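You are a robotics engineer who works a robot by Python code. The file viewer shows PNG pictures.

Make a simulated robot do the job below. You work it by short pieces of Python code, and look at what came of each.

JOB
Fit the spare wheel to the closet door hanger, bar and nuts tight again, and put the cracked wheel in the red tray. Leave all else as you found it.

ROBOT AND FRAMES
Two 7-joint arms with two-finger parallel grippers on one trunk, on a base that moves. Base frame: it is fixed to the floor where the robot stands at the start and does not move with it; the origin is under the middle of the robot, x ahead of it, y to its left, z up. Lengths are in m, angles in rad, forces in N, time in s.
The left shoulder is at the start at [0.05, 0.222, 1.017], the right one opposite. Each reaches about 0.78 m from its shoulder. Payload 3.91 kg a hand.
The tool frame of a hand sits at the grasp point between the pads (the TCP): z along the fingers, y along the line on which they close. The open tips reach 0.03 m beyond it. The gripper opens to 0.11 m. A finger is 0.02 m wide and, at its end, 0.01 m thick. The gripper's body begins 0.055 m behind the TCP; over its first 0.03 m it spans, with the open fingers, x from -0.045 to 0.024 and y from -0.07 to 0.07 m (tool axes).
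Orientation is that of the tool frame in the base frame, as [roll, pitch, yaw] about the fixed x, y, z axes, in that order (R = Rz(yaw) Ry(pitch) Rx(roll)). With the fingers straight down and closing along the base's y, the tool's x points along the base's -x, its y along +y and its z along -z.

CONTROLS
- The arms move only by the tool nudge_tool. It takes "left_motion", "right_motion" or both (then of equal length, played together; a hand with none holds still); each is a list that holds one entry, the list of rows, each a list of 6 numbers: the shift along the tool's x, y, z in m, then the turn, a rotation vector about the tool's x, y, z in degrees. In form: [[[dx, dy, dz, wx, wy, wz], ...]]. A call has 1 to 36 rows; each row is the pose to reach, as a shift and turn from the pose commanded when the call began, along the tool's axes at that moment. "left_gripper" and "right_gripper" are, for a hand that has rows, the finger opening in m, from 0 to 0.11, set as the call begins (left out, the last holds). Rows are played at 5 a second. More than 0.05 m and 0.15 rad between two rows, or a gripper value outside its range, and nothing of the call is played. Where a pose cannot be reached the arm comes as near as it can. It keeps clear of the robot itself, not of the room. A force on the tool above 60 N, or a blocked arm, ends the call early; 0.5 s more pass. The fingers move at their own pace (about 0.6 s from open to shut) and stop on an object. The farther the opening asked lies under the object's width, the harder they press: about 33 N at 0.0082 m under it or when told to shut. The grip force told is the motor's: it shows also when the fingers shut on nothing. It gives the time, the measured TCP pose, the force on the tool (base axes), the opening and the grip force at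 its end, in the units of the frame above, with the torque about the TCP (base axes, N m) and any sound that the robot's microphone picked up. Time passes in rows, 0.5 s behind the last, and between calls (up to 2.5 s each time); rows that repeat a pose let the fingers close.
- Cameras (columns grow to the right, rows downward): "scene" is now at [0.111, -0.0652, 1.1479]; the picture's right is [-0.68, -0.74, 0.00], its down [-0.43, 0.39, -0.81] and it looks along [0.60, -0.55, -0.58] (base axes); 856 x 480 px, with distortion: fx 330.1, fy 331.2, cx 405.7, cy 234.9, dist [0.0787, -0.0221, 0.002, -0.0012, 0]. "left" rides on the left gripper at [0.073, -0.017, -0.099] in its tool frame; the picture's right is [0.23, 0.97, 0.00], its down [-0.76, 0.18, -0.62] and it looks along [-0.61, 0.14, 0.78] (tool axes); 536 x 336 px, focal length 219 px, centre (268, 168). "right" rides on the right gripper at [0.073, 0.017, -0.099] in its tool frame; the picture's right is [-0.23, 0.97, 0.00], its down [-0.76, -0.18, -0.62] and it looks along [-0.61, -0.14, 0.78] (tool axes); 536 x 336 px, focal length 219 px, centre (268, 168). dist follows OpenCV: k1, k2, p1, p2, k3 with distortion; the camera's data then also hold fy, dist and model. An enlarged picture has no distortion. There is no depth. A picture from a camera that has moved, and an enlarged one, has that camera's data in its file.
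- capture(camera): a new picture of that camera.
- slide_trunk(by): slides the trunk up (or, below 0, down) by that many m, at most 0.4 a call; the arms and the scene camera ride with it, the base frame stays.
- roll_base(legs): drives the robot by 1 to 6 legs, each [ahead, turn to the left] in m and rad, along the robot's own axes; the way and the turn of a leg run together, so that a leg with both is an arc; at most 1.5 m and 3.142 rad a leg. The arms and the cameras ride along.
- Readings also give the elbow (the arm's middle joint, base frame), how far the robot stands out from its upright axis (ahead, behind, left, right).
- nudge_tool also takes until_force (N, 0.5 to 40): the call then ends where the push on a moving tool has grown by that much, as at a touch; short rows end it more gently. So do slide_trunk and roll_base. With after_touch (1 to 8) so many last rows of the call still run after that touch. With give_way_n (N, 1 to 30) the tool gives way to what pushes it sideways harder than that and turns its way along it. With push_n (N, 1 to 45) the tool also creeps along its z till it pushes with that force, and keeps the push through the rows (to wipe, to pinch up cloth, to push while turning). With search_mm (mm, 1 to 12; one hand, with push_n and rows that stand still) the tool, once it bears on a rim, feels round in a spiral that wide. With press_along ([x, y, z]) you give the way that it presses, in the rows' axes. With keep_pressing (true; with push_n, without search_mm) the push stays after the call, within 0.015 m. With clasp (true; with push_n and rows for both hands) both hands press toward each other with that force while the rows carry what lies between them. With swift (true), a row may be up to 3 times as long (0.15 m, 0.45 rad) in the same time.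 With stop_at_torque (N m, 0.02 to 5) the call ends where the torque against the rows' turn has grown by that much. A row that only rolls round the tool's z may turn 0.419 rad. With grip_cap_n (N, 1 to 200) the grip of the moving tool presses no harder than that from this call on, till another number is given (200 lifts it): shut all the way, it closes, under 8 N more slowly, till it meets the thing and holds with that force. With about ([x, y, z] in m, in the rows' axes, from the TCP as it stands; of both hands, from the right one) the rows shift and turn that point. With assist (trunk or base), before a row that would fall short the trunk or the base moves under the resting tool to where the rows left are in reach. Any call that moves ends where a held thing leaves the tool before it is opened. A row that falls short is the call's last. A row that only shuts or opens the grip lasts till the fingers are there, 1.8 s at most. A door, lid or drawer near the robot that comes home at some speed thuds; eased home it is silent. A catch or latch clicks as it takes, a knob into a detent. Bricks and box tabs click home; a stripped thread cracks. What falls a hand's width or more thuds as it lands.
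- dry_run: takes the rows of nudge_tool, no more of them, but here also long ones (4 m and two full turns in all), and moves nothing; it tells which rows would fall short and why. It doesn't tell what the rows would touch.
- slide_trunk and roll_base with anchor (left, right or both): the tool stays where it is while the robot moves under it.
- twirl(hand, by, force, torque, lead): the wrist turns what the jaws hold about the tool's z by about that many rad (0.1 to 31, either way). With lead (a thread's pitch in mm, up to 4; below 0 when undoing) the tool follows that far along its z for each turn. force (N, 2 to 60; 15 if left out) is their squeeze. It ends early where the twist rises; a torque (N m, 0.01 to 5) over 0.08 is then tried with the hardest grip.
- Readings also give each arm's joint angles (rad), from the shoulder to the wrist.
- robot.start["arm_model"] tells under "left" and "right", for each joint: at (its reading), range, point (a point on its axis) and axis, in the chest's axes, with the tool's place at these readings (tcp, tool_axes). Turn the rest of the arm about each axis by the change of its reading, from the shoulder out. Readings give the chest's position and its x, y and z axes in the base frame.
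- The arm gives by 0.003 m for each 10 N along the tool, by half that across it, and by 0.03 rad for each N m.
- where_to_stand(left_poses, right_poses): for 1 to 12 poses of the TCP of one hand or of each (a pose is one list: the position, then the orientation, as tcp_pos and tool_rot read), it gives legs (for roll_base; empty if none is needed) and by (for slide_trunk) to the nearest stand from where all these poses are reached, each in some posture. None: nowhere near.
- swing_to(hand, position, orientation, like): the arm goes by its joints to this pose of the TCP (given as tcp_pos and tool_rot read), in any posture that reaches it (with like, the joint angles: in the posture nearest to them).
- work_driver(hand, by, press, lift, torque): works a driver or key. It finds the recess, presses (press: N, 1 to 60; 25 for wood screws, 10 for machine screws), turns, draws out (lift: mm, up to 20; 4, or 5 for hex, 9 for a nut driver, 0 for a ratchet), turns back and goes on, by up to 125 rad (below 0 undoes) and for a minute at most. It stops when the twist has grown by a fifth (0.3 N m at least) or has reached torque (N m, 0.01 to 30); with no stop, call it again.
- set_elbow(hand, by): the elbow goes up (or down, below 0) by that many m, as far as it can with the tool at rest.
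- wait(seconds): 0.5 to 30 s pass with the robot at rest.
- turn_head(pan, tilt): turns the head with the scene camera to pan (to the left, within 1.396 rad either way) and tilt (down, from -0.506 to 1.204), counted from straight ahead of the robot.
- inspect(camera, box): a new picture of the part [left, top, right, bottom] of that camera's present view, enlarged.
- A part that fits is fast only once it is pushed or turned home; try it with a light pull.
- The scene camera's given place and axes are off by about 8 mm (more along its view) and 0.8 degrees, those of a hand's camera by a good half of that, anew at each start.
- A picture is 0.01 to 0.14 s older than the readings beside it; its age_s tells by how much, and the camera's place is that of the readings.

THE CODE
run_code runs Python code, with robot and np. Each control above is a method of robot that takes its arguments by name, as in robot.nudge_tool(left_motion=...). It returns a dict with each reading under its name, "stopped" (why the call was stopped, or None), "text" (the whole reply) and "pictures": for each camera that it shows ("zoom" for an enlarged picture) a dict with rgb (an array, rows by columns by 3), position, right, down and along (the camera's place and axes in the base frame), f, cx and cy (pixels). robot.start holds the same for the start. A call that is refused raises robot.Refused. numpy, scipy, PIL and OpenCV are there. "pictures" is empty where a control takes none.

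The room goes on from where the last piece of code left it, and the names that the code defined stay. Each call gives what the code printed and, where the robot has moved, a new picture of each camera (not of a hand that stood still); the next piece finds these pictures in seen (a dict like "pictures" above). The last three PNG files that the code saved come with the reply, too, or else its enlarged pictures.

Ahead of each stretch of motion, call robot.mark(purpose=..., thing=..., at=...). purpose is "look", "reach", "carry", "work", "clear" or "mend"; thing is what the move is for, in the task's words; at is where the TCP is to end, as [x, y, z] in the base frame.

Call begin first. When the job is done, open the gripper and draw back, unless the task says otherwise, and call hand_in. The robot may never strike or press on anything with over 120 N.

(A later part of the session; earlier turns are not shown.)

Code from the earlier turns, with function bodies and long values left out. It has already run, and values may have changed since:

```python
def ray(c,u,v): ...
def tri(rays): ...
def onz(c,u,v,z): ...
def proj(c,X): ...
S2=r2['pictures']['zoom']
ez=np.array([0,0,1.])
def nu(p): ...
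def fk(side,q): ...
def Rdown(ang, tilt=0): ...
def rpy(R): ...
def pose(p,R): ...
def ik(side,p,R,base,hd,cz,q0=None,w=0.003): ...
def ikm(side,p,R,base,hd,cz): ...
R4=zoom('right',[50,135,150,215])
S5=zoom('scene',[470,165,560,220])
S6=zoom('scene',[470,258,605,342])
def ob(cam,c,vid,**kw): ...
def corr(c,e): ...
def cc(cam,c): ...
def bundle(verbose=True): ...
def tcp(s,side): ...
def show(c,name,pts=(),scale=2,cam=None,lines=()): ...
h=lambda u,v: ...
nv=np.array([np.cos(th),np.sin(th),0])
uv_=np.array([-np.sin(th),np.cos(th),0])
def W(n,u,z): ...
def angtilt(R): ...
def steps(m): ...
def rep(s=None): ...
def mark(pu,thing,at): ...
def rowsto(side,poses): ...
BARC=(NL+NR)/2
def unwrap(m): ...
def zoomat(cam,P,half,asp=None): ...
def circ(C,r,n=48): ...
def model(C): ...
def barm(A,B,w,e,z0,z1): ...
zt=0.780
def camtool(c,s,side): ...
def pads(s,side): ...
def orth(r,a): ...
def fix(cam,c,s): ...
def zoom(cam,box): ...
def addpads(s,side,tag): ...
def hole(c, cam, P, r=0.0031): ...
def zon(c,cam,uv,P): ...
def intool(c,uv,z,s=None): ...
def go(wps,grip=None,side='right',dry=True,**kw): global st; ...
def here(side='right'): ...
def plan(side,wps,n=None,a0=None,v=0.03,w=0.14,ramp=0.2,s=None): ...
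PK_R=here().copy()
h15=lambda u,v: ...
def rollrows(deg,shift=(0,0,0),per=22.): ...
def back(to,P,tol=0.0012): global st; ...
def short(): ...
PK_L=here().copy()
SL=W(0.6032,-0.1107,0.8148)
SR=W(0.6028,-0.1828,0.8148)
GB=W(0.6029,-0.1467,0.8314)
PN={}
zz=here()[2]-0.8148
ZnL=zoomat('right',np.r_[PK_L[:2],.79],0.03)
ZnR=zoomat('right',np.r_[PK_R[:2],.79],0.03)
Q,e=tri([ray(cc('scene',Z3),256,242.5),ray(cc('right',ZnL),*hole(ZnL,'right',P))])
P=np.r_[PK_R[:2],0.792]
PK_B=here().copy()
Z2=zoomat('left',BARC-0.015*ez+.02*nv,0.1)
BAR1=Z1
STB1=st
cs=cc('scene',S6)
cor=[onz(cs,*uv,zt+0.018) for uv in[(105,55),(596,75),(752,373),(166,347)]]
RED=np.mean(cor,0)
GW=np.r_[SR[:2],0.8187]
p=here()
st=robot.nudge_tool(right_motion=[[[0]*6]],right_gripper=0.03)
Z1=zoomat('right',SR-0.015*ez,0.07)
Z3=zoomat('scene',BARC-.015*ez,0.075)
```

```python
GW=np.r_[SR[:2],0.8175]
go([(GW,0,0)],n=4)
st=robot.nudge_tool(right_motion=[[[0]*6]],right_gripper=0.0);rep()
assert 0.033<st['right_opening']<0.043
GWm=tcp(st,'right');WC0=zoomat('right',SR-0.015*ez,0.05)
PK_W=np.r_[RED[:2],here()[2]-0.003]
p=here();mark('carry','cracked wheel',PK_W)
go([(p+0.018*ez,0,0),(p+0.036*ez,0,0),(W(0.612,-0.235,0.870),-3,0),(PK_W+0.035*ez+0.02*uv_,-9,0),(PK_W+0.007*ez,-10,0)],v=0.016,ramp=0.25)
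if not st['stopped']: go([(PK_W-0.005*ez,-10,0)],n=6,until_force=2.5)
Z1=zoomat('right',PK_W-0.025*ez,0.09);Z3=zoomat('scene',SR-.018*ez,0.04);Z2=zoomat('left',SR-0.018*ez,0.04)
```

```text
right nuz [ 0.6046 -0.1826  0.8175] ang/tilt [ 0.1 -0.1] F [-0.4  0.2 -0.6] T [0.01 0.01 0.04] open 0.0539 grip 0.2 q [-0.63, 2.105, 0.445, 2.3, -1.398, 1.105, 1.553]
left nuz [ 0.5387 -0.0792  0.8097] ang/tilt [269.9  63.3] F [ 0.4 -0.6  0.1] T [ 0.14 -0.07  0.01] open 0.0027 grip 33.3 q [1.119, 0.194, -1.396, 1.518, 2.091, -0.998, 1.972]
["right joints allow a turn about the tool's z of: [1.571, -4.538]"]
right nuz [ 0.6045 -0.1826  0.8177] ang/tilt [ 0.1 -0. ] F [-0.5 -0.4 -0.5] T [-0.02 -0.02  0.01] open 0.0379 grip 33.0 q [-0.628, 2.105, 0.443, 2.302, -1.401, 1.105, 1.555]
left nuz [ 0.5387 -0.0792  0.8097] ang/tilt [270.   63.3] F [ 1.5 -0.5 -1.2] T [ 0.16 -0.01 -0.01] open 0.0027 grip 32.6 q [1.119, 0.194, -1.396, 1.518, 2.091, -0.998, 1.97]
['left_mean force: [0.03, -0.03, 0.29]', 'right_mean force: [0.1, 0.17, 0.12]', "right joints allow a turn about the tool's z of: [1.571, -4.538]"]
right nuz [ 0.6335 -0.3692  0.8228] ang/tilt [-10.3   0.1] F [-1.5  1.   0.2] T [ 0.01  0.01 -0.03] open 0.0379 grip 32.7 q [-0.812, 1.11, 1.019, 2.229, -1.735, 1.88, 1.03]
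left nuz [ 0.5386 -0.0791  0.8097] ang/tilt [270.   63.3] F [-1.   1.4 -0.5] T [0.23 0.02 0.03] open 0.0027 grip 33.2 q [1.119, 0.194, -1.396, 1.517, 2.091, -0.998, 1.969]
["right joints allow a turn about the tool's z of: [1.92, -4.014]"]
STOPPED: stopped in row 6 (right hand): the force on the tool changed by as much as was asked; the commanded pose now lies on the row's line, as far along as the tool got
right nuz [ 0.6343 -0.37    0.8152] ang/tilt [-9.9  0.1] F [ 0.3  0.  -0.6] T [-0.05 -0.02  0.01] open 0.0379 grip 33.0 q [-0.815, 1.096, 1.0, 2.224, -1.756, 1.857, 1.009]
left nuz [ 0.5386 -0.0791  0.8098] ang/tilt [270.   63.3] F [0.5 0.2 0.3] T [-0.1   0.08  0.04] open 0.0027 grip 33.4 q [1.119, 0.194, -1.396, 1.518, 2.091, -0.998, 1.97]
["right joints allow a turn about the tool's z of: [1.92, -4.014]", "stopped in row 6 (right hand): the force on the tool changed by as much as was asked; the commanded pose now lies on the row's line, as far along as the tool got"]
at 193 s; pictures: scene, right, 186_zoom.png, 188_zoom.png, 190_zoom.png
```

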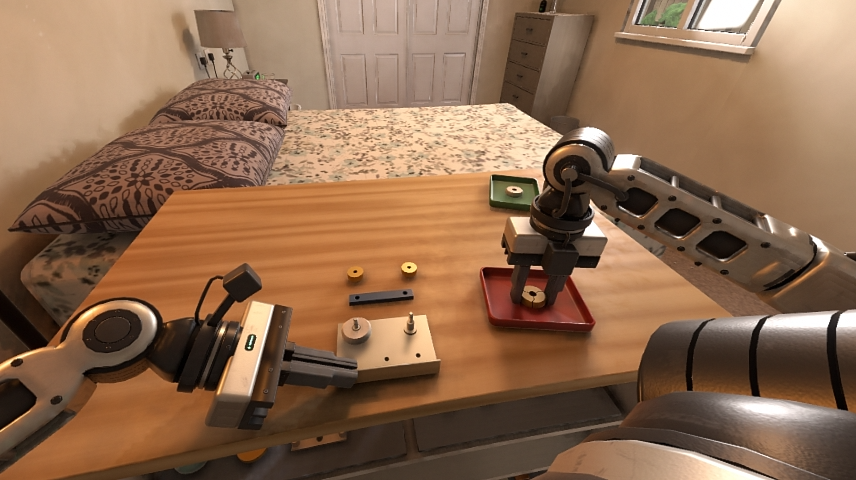

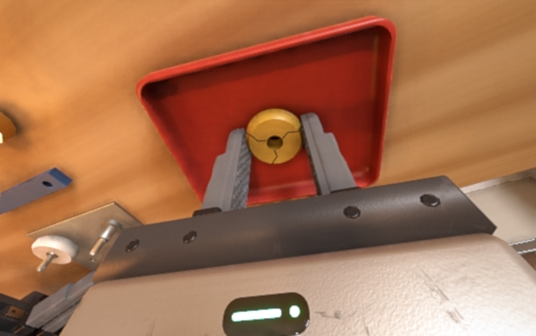

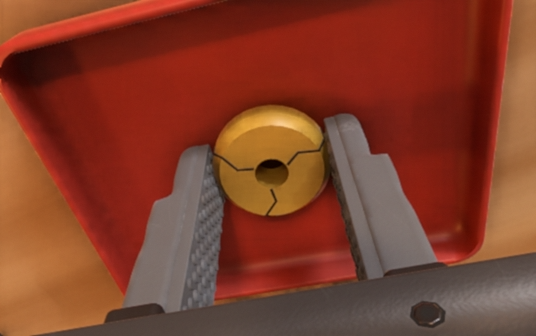

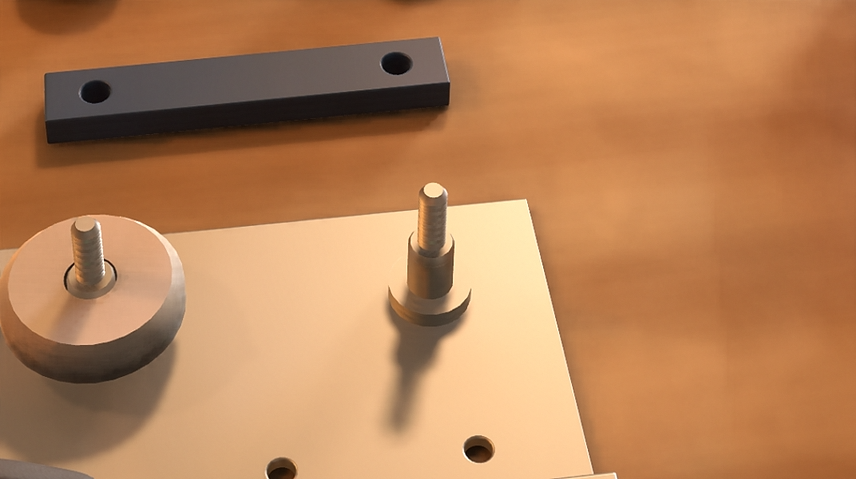

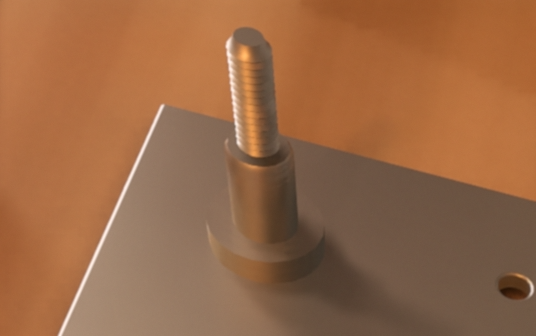

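```python
AX0=(Z3,Z2);print(st['right_elbow'],nu(np.array(st['right_elbow'])))
print('stud',nu(onz(cc('scene',Z3),433,190,.8148)),nu(onz(cc('left',Z2),247.5,37,.8148)))
print([nu(onz(cc(cam,c),*uv,0.7955)) for cam,c,uv in[('scene',S2,(388,234.5)),('scene',S5,(425.5,218)),('right',R4,(260,192))]])
SP=W(0.9565,-0.4823,0.7955);aS=-17
def sparegrasp(t,SP): return np.r_[SP[:2],0.7835+0.001+0.01*np.sin(np.radians(t))]+0.003*Rdown(aS,0)[:,0]-0.03*Rdown(aS,t)[:,2]
p=here()
for t in (14,16,18,20):
    g=sparegrasp(t,SP)
    m=unwrap(plan('right',[(p+0.03*ez,-10,0),(W(0.80,-0.43,0.875),-14,t*.6),(g+0.03*ez-0.008*nv,aS,t),(g,aS,t)]))
    print(t,robot.dry_run(right_motion=m)['text'])
```

```text
[0.1928, -0.6858, 0.9277] [ 0.4357 -0.5636  0.9277]
stud [ 0.6029 -0.1829  0.8148] [ 0.6024 -0.1823  0.8148]
[array([ 0.9568, -0.4823,  0.7955]), array([ 0.9565, -0.4823,  0.7955]), array([ 0.9559, -0.4831,  0.7955])]
14 right hand would fall short: row 15, 16, 17 (row 15: joint 1 at its end (1 is at the shoulder); short by 0.009 m and 0.0 rad; another posture of the arm reaches the last pose; with assist the robot looks for a place from which the rows are in reach)
16 right hand would fall short: row 16, 17 (row 16: joint 1 at its end (1 is at the shoulder); short by 0.007 m and 0.0 rad; another posture of the arm reaches the last pose; with assist the robot looks for a place from which the rows are in reach)
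18 every row is in reach
20 every row is in reach
at 193 s; pictures: scene
```

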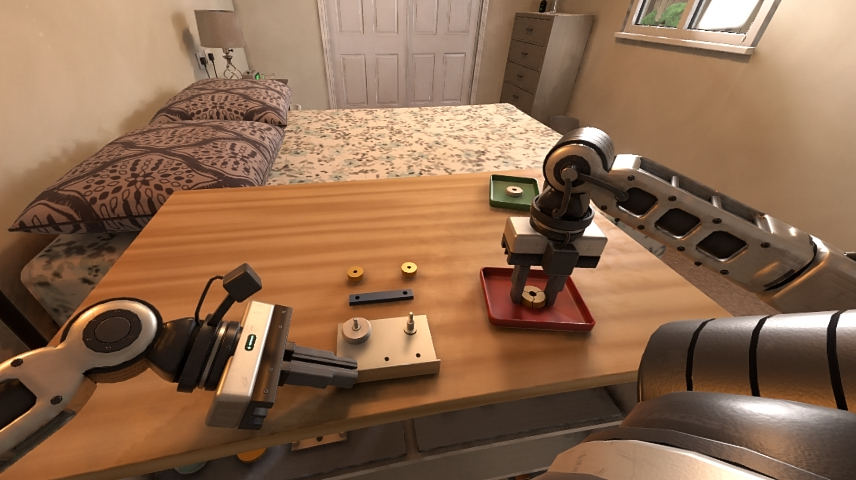

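```python
tS=19;g=sparegrasp(tS,SP);p=here()
mark('clear','cracked wheel',p+0.03*ez)
st=robot.nudge_tool(right_motion=[[[0]*6]],right_gripper=0.054)
mark('reach','spare wheel',g)
go([(p+0.03*ez,-10,0),(W(0.80,-0.43,0.875),-14,tS*.65),(g+0.042*ez-0.015*nv,aS,tS),(g+0.02*ez,aS,tS)],v=0.026,ramp=0.25)
Z1=zoomat('right',SP,0.07);Z3=zoomat('scene',SP,0.07)
show(Z1,'a.png',[SP],2,cam='right',lines=[circ(SP,.0055),circ(SP,.016)]);show(Z3,'b.png',[SP]+pads(st,'right'),1.5,cam='scene',lines=[circ(SP,.0055),circ(SP,.016)])
```

```text
right nuz [ 0.9511 -0.4812  0.8351] ang/tilt [-17.1  18.9] F [ 0.8 -1.   0.6] T [0.01 0.   0.  ] open 0.0539 grip 0.1 q [-1.182, 2.011, 0.668, 0.634, -1.119, 1.08, 0.295]
left nuz [ 0.5387 -0.0792  0.8097] ang/tilt [-89.9  63.4] F [ 1.1 -1.4  0.1] T [-0.08 -0.01 -0.05] open 0.0027 grip 32.8 q [1.117, 0.194, -1.396, 1.517, 2.089, -0.998, 1.969]
["right joints allow a turn about the tool's z of: [2.793, -3.316]"]
at 198 s; pictures: scene, right, a.png, b.png
```

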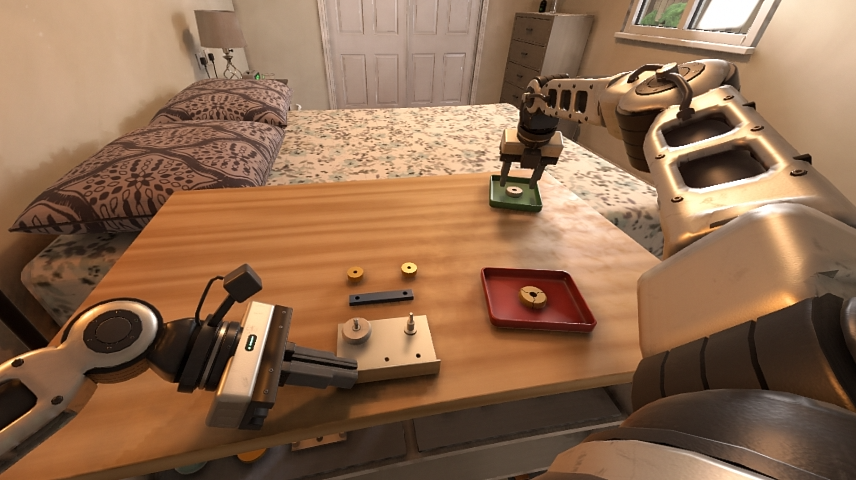

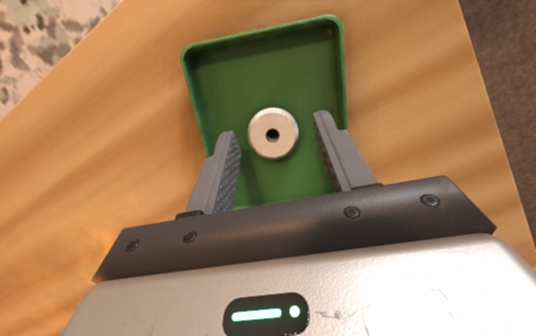

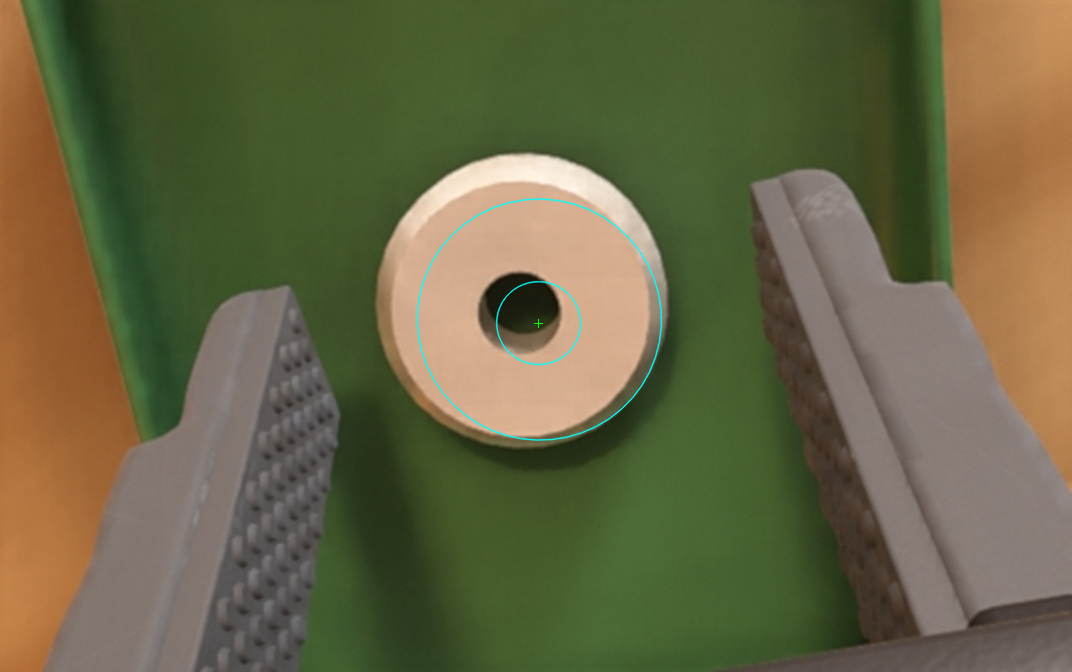

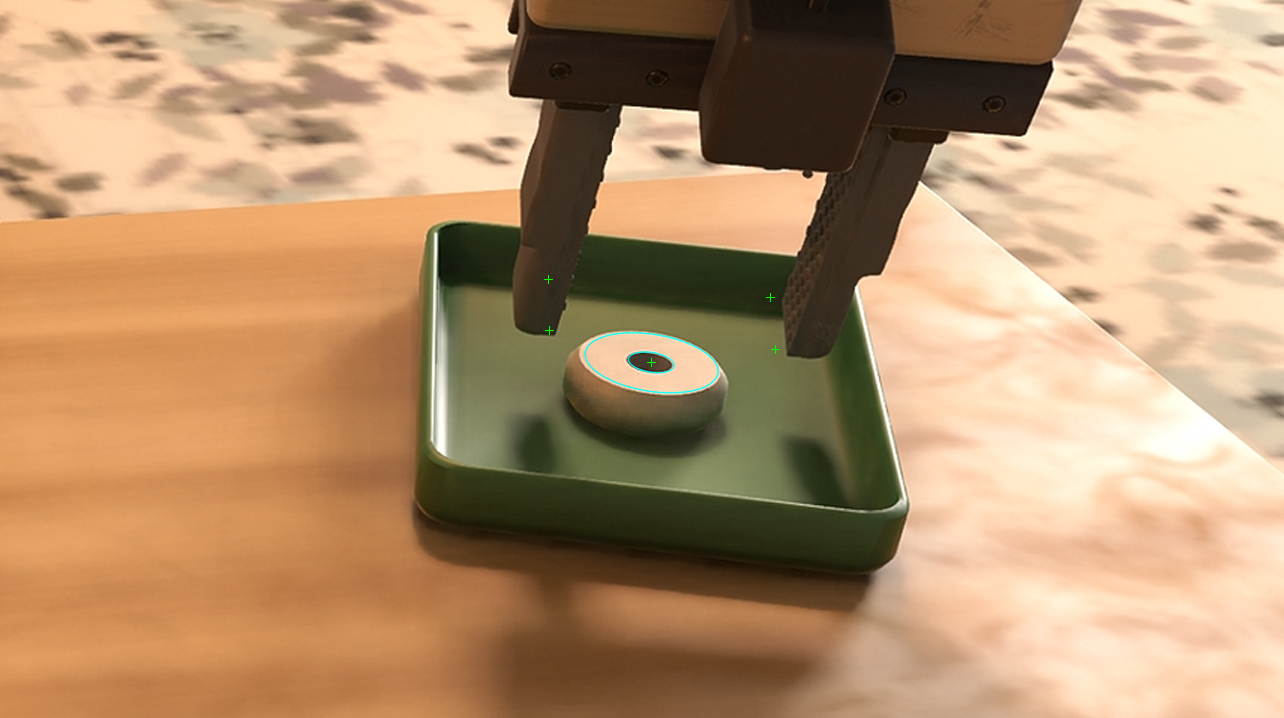

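```python
print(tri([ray(cc('right',Z1),*h(519.5,312.5)),ray(cc('scene',Z3),*h15(651-9,362-5))]))
SP=onz(cc('right',Z1),*h(519.5,312.5),0.7957);print(SP,nu(SP))
g=sparegrasp(tS,SP)
go([(g,aS,tS)],n=6,until_force=3)
Z1=zoomat('right',SP,0.07);Z3=zoomat('scene',SP,0.05)
show(Z1,'a.png',[SP],2,cam='right',lines=[circ(SP,.0055),circ(SP,.0168)]);show(Z3,'b.png',[SP]+pads(st,'right'),1.5,cam='scene')
print(nu(g))
```

```text
(array([ 0.7089, -0.8051,  0.7958]), [4.066924467389705e-05, 4.066924467403993e-05])
[ 0.709  -0.8051  0.7957] [ 0.9589 -0.4809  0.7957]
right nuz [ 0.9523 -0.4791  0.8165] ang/tilt [-17.   19.1] F [0.3 0.2 0.7] T [0.01 0.   0.04] open 0.0539 grip 0.0 q [-1.152, 2.073, 0.389, 0.646, -0.869, 0.972, 0.262]
left nuz [ 0.5387 -0.0792  0.8097] ang/tilt [269.9  63.3] F [ 0.1 -0.8  0. ] T [ 0.18 -0.    0.  ] open 0.0027 grip 32.7 q [1.119, 0.194, -1.396, 1.518, 2.091, -0.998, 1.972]
["right joints allow a turn about the tool's z of: [2.793, -3.142]"]
[ 0.9525 -0.4789  0.8161]
at 200 s; pictures: scene, right, a.png, b.png
```

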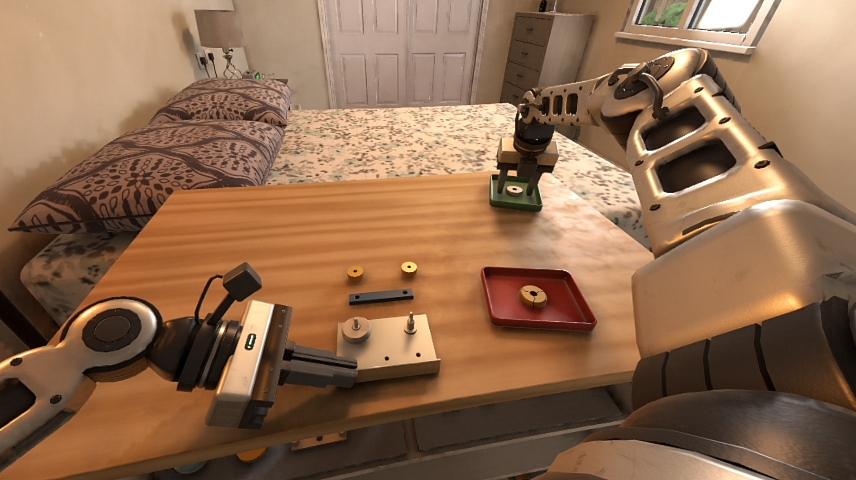

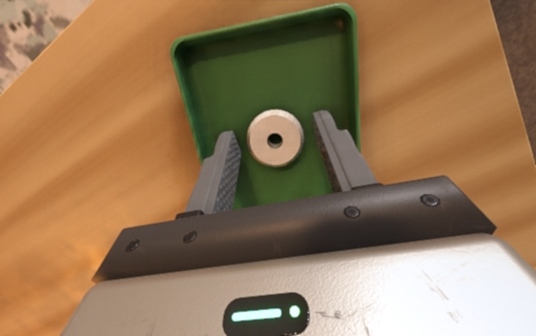

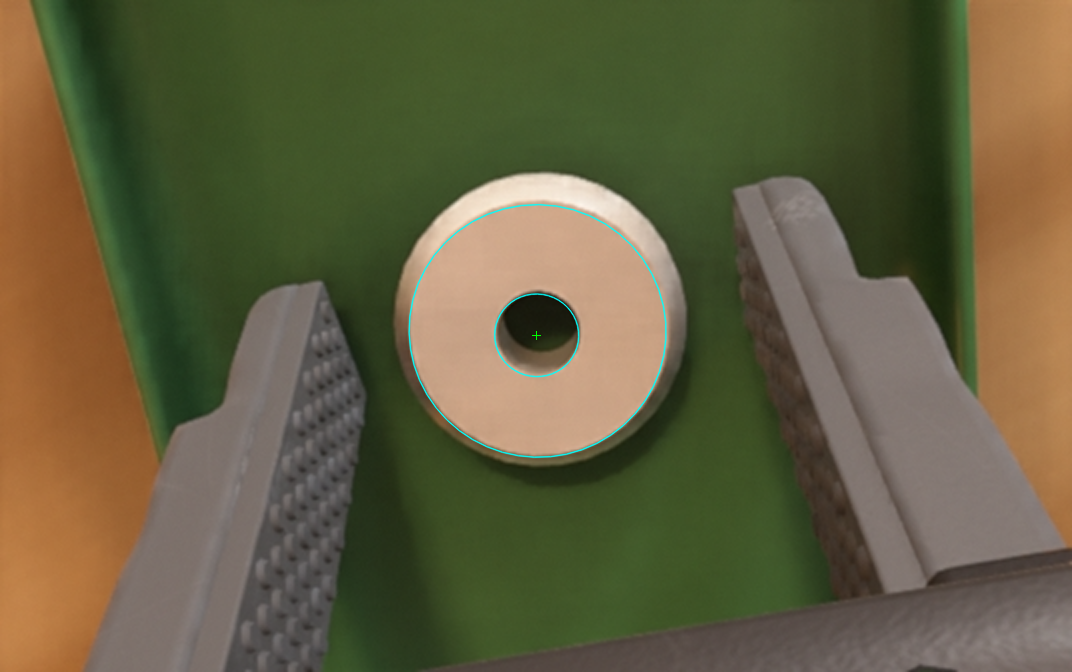

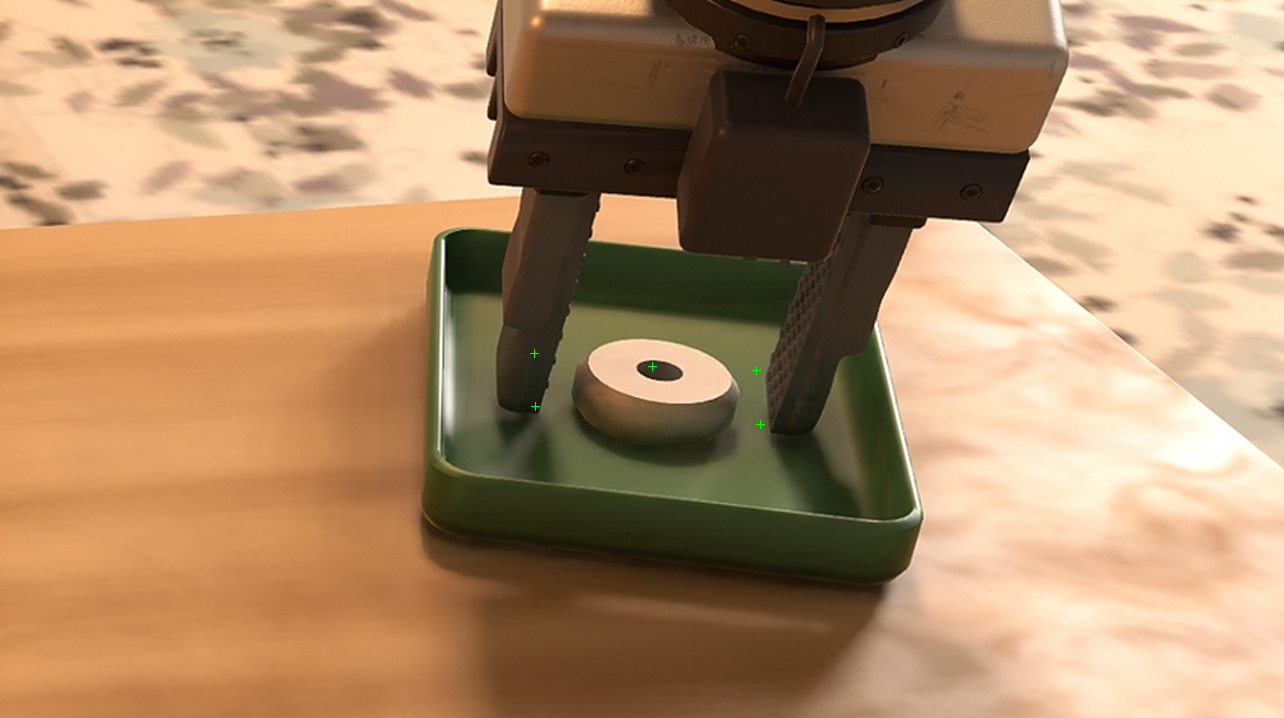

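```python
st=robot.nudge_tool(right_motion=[[[0]*6]],right_gripper=0.0);rep()
assert 0.033<st['right_opening']<0.043
WS0=zoomat('right',SP,0.05);STW0=st
p,R=tcp(st,'right');wt=R.T@(SP-p);wax=R.T@ez;print('wheel top in tool',wt);wt[1]=0
SR=W(0.6029,-0.1828,0.8148)
def tcpfor(top,a=90): return top-Rdown(a,tS)@wt
hov=tcpfor(SR+(0.012+0.008)*ez)
mark('carry','spare wheel',tcpfor(np.r_[SR[:2],0.7985]))
go([(p+0.028*ez,aS,tS),(W(0.88,-0.44,0.878),0,tS),(hov+0.022*ez+0.03*nv-0.03*uv_,84,tS),(hov,90,tS)],v=0.028,ramp=0.22)
Z1=zoomat('right',SR+0.02*ez,0.05);Z3=zoomat('scene',SR,0.05);Z2=zoomat('left',SR,0.05)
p,R=tcp(st,'right');T=p+R@wt
show(WS0,'a.png',[SP],2,cam='right',lines=[circ(SP,.0055),circ(SP,.0168)]);show(Z1,'b.png',[T,SR],2,cam='right',lines=[circ(T,.0055),circ(T,.0168),circ(T-.012*ez,.0055)]);show(Z3,'c.png',[T,SR],1.5,cam='scene',lines=[circ(T,.0168),circ(T-.006*ez,.0197)])
```

```text
right nuz [ 0.9525 -0.4791  0.8165] ang/tilt [-17.   19.1] F [-0.8  0.4  0.1] T [ 0.   -0.01  0.  ] open 0.0376 grip 33.5 q [-1.154, 2.073, 0.393, 0.642, -0.869, 0.972, 0.262]
left nuz [ 0.5387 -0.0792  0.8097] ang/tilt [-90.   63.2] F [ 0.9 -2.2  0. ] T [ 0.13 -0.02 -0.04] open 0.0027 grip 32.9 q [1.119, 0.194, -1.396, 1.518, 2.091, -0.998, 1.972]
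['left_mean force: [0.13, -0.04, 0.15]', 'right_mean force: [-0.02, -0.19, 0.04]', "right joints allow a turn about the tool's z of: [2.793, -3.142]"]
wheel top in tool [-0.0005 -0.0001  0.0218]
right nuz [ 0.602  -0.1908  0.8546] ang/tilt [90.1 19. ] F [0.3 0.1 0.1] T [0.01 0.02 0.02] open 0.0376 grip 32.8 q [0.365, 1.611, -0.302, 2.381, -1.436, 1.262, -0.197]
left nuz [ 0.5387 -0.0792  0.8097] ang/tilt [269.9  63.3] F [0.1 0.9 0.1] T [-0.11  0.06  0.03] open 0.0027 grip 32.8 q [1.119, 0.194, -1.396, 1.518, 2.091, -0.998, 1.97]
["right joints allow a turn about the tool's z of: [3.142, -2.793]"]
at 207 s; pictures: scene, right, a.png, b.png, c.png
```

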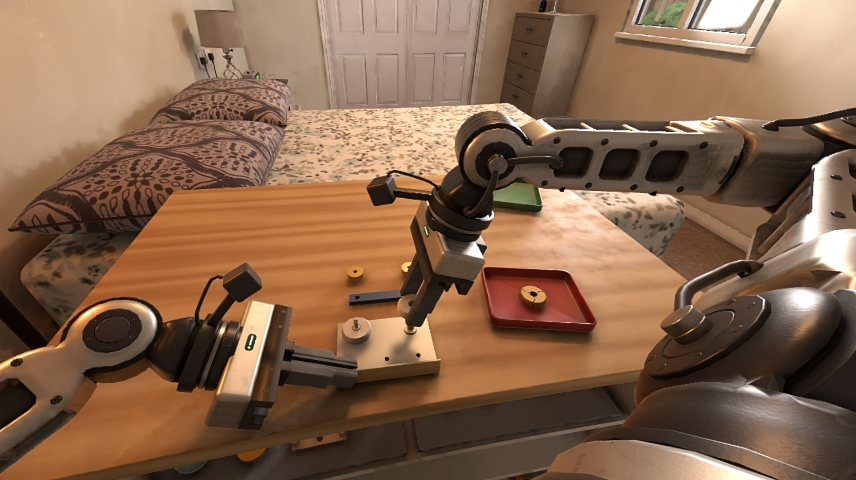

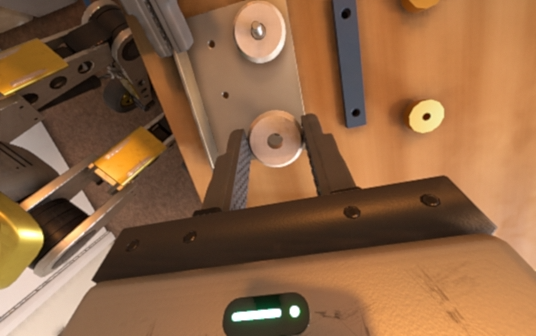

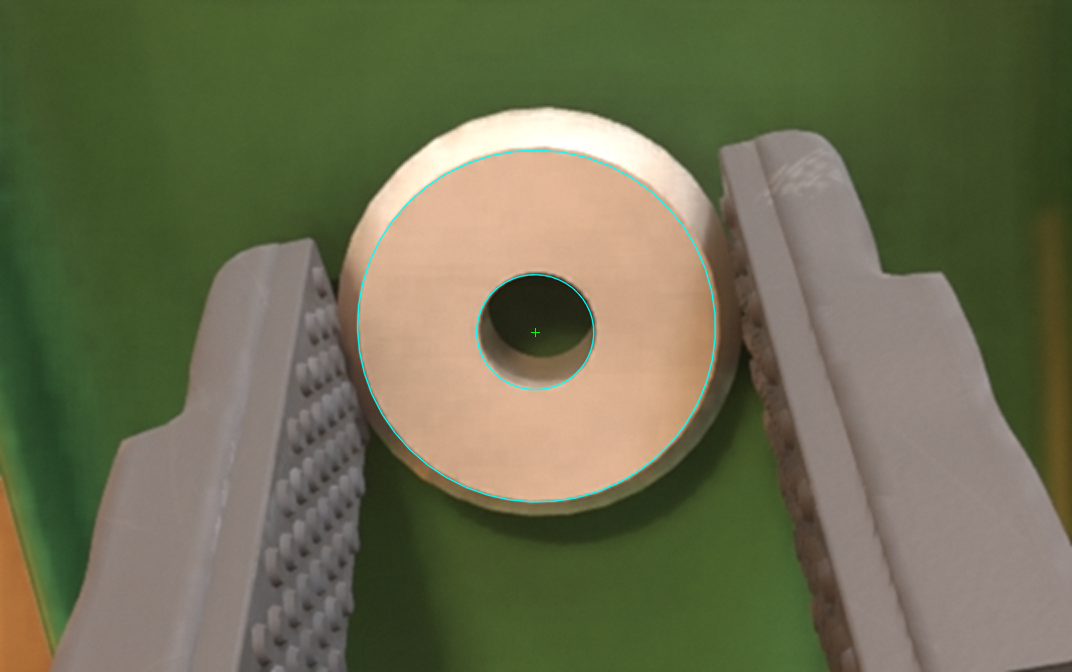

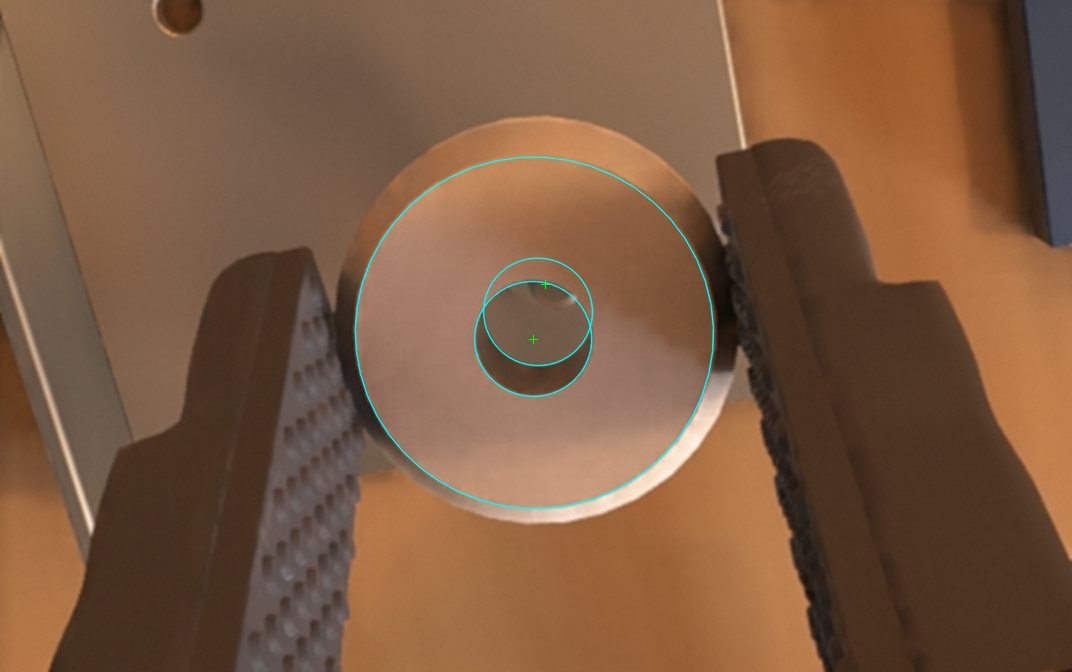

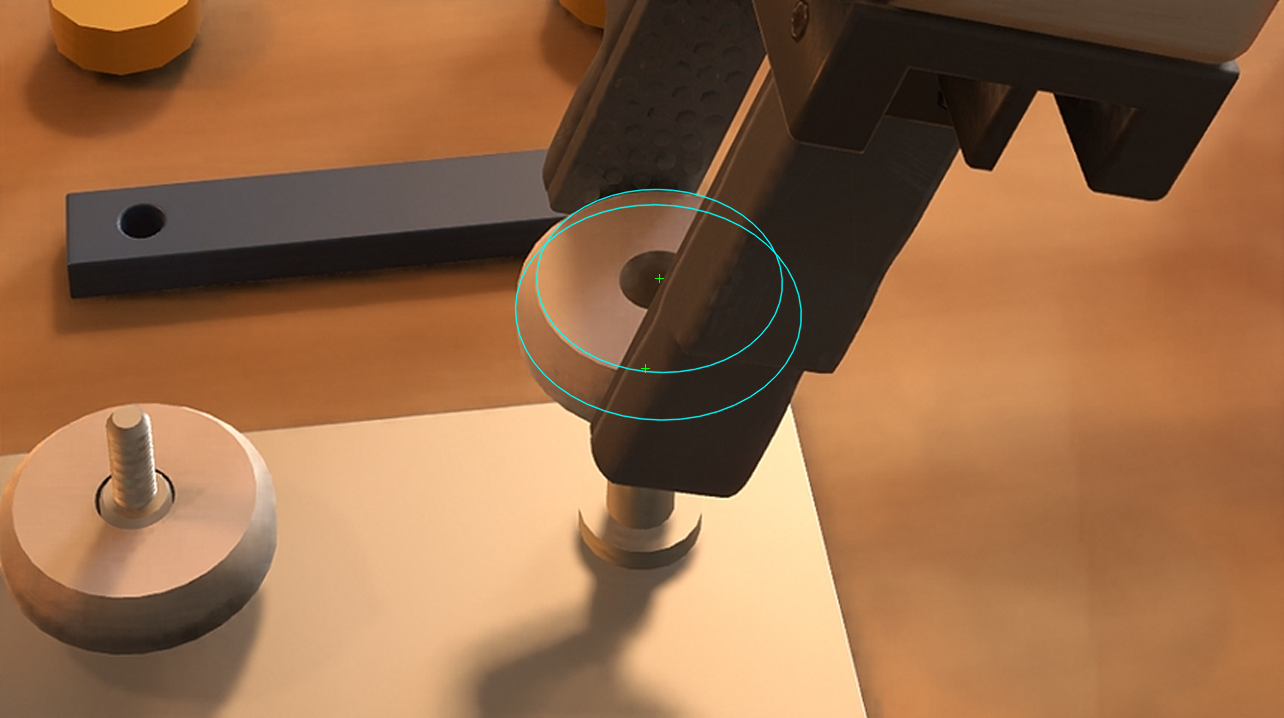

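```python
go([(tcpfor(SR+0.014*ez),90,tS),(tcpfor(SR+0.0003*ez),90,tS)],n=6,until_force=4)
p,R=tcp(st,'right');T=p+R@wt;print(nu(T))
Z1=zoomat('right',T,0.025);show(Z1,'b.png',[T,SR],2,cam='right',lines=[circ(T,.0055)])
```

```text
right nuz [ 0.6041 -0.1897  0.8354] ang/tilt [90.1 19. ] F [-0.   0.3 -0.8] T [-0.01 -0.01  0.02] open 0.0376 grip 33.0 q [0.328, 1.599, -0.34, 2.377, -1.497, 1.218, -0.199]
left nuz [ 0.5387 -0.0792  0.8097] ang/tilt [269.9  63.3] F [ 1.5 -1.5  0.9] T [ 0.19 -0.02 -0.05] open 0.0027 grip 32.5 q [1.119, 0.194, -1.396, 1.518, 2.091, -0.998, 1.97]
["right joints allow a turn about the tool's z of: [3.142, -2.793]"]
[ 0.6041 -0.1831  0.8146]
at 208 s; pictures: scene, right, b.png
```

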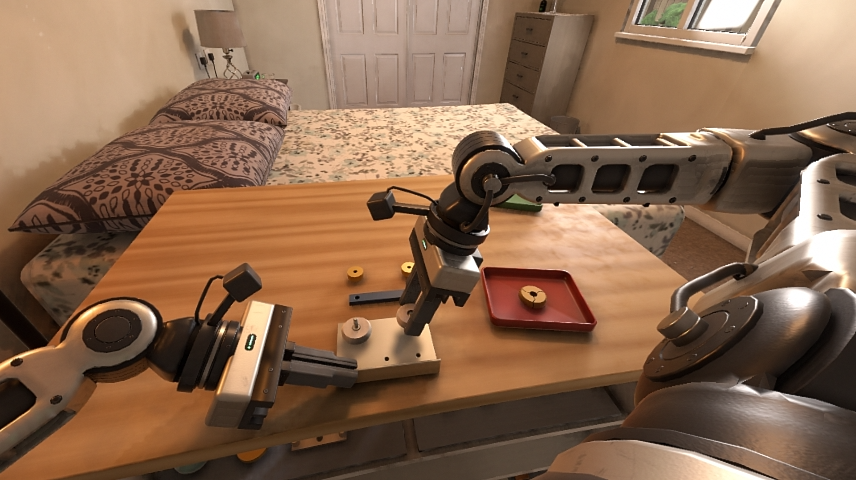

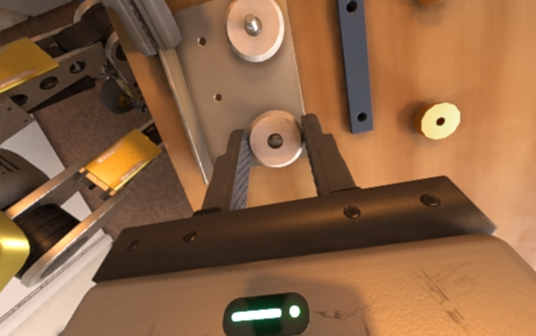

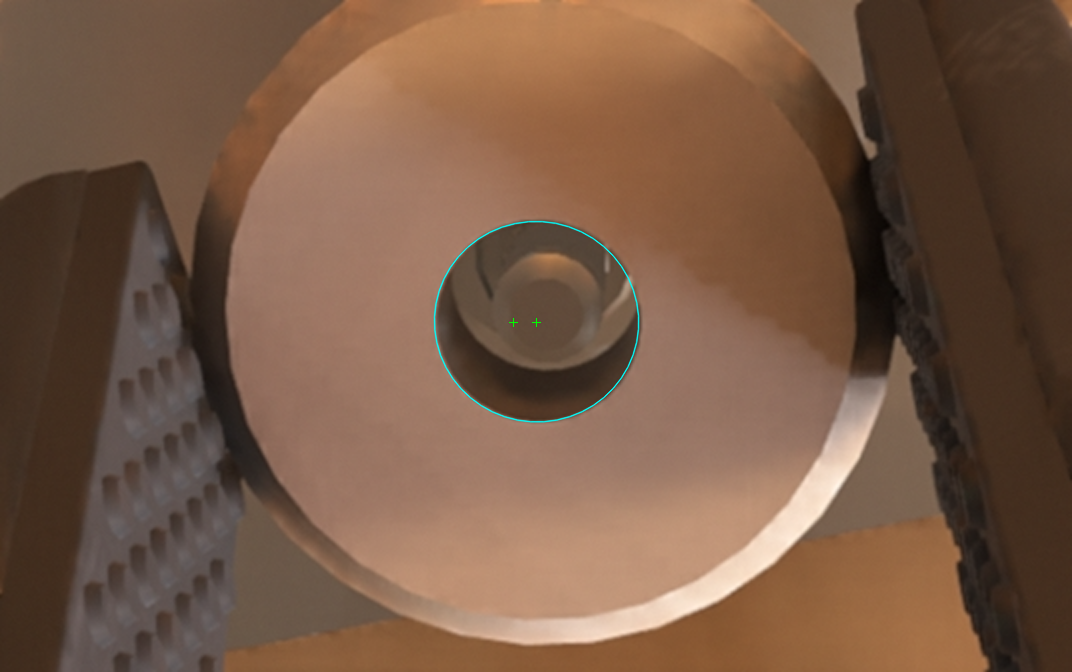

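```python
def rel(ds,grip=None,rolls=None,**kw):
    global st
    p,R=tcp(st,'right');rows=[[float(x) for x in np.r_[R.T@d,0,0,(rolls[i] if rolls else 0)]] for i,d in enumerate(ds)]
    if grip is not None: kw['right_gripper']=grip
    st=robot.nudge_tool(right_motion=[rows],**kw);rep();return st
c=W(0.0006,0.0002,0)
rel([c-z*ez for z in(0.0005,0.0025,0.006,0.010,0.0135,0.016,0.0175,0.019)],until_force=4)
p,R=tcp(st,'right');T=p+R@wt;print(nu(T))
Z1=zoomat('right',T,0.035);Z3=zoomat('scene',BARC-.015*ez,0.065);Z2=zoomat('left',BARC-0.015*ez+.02*nv,0.1)
```

```text
STOPPED: stopped in row 8 (right hand): the force on the tool changed by as much as was asked; the commanded pose now lies on the row's line, as far along as the tool got
right nuz [ 0.6028 -0.189   0.8191] ang/tilt [90.1 19. ] F [-0.2  0.3 -0.1] T [-0.01 -0.01  0.02] open 0.0376 grip 33.2 q [0.295, 1.585, -0.374, 2.372, -1.553, 1.18, -0.201]
left nuz [ 0.5387 -0.0792  0.8098] ang/tilt [270.   63.4] F [0.5 0.9 0.5] T [-0.15  0.06  0.07] open 0.0027 grip 33.3 q [1.119, 0.194, -1.396, 1.518, 2.091, -0.998, 1.972]
["right joints allow a turn about the tool's z of: [3.142, -2.793]", "stopped in row 8 (right hand): the force on the tool changed by as much as was asked; the commanded pose now lies on the row's line, as far along as the tool got"]
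[ 0.6028 -0.1823  0.7983]
at 210 s; pictures: scene, right, 231_zoom.png, 233_zoom.png, 235_zoom.png
```

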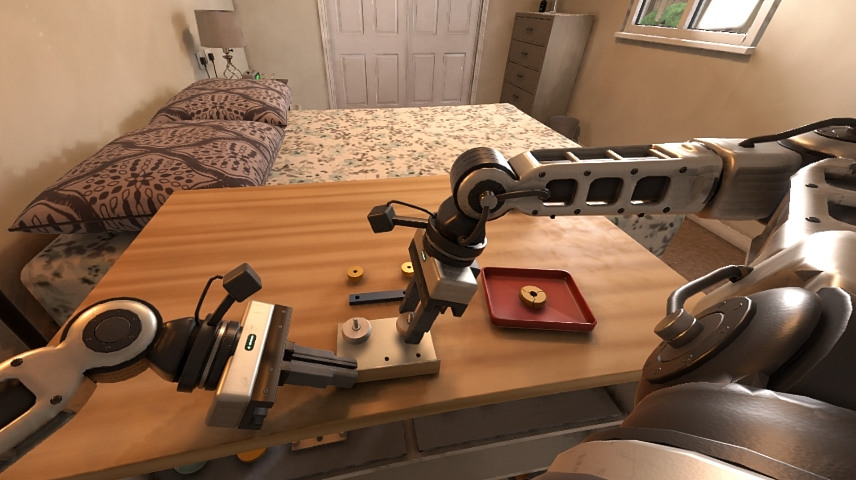

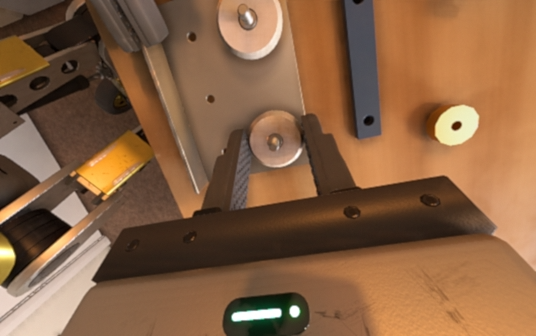

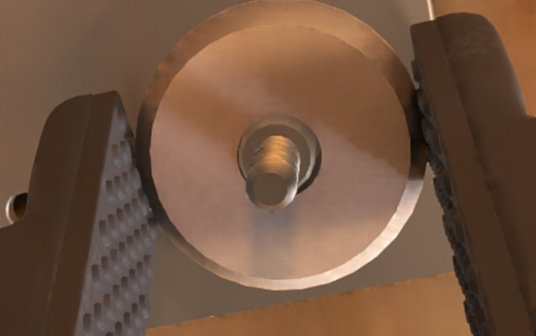

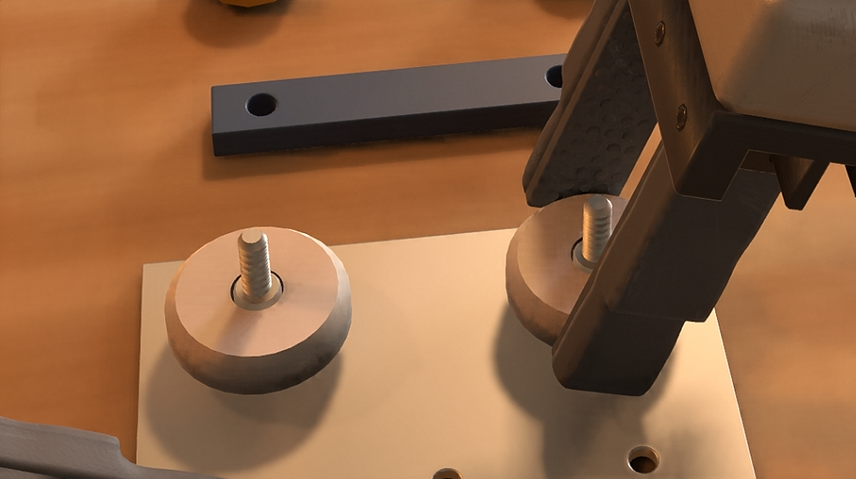

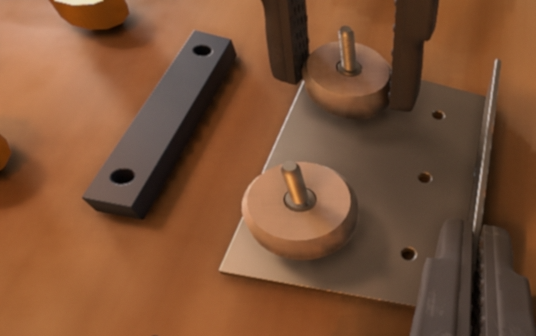

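```python
hb=[onz(cc('scene',AX0[0]),*uv,0.7863) for uv in[(95,91),(396,63)]];print([nu(x) for x in hb],nu(PK_B))
GB2=np.r_[((hb[0]+hb[1])/2)[:2],0.8116]
p=here();mark('clear','spare wheel',p+0.04*ez)
st=robot.nudge_tool(right_motion=[[[0]*6]],right_gripper=0.05)
go([(p+0.028*ez,90,17)],n=4)
mark('reach','bar',GB2)
go([(W(0.607,-0.186,0.858),90,14),(GB2+0.038*ez-0.012*nv-0.005*uv_,90,2),(GB2+0.015*ez,90,0),(GB2,90,0)],grip=0.03,v=0.016,ramp=0.3)
Z1=zoomat('right',GB2-0.025*ez,0.09)
zz=here()[2]-0.7863
p,R=tcp(st,'right');a=[intool(Z1,hole(Z1,'right',x,0.0037),zz) for x in hb];print(a)
print('before',intool(BAR1,(247,65),.0256,STB1),intool(BAR1,(294.5,247),.0256,STB1))
show(Z1,'a.png',[p+R@x for x in a],2,cam='right')
```

```text
[array([ 0.6686, -0.1123,  0.7863]), array([ 0.6686, -0.1848,  0.7863])] [ 0.6678 -0.147   0.8119]
right nuz [ 0.6031 -0.1875  0.8468] ang/tilt [90.1 16.8] F [-1.2  0.7  0.2] T [0.01 0.   0.01] open 0.0497 grip 0.0 q [0.389, 1.491, -0.3, 2.365, -1.508, 1.396, -0.162]
left nuz [ 0.5387 -0.0792  0.8097] ang/tilt [269.9  63.3] F [ 0.9 -0.9 -0.2] T [ 0.2   0.03 -0.04] open 0.0027 grip 32.7 q [1.119, 0.194, -1.396, 1.518, 2.091, -0.998, 1.97]
["right joints allow a turn about the tool's z of: [3.142, -2.793]"]
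right nuz [ 0.6703 -0.1502  0.8107] ang/tilt [89.9  0.4] F [ 0.3 -0.4  0. ] T [ 0.02  0.03 -0.02] open 0.0296 grip 0.1 q [1.023, 1.075, -0.951, 2.0, -1.744, 1.782, -0.155]
left nuz [ 0.5387 -0.0792  0.8097] ang/tilt [269.9  63.3] F [ 0.2 -1.2  0.6] T [ 0.17 -0.05 -0.04] open 0.0027 grip 33.3 q [1.119, 0.194, -1.396, 1.518, 2.091, -0.998, 1.97]
["right joints allow a turn about the tool's z of: [3.142, -2.793]"]
[array([ 0.038 , -0.0012,  0.0244]), array([-0.0335, -0.0009,  0.0244])]
before [ 0.0347 -0.0001  0.0256] [-0.0375  0.0001  0.0256]
at 215 s; pictures: scene, right, a.png
```

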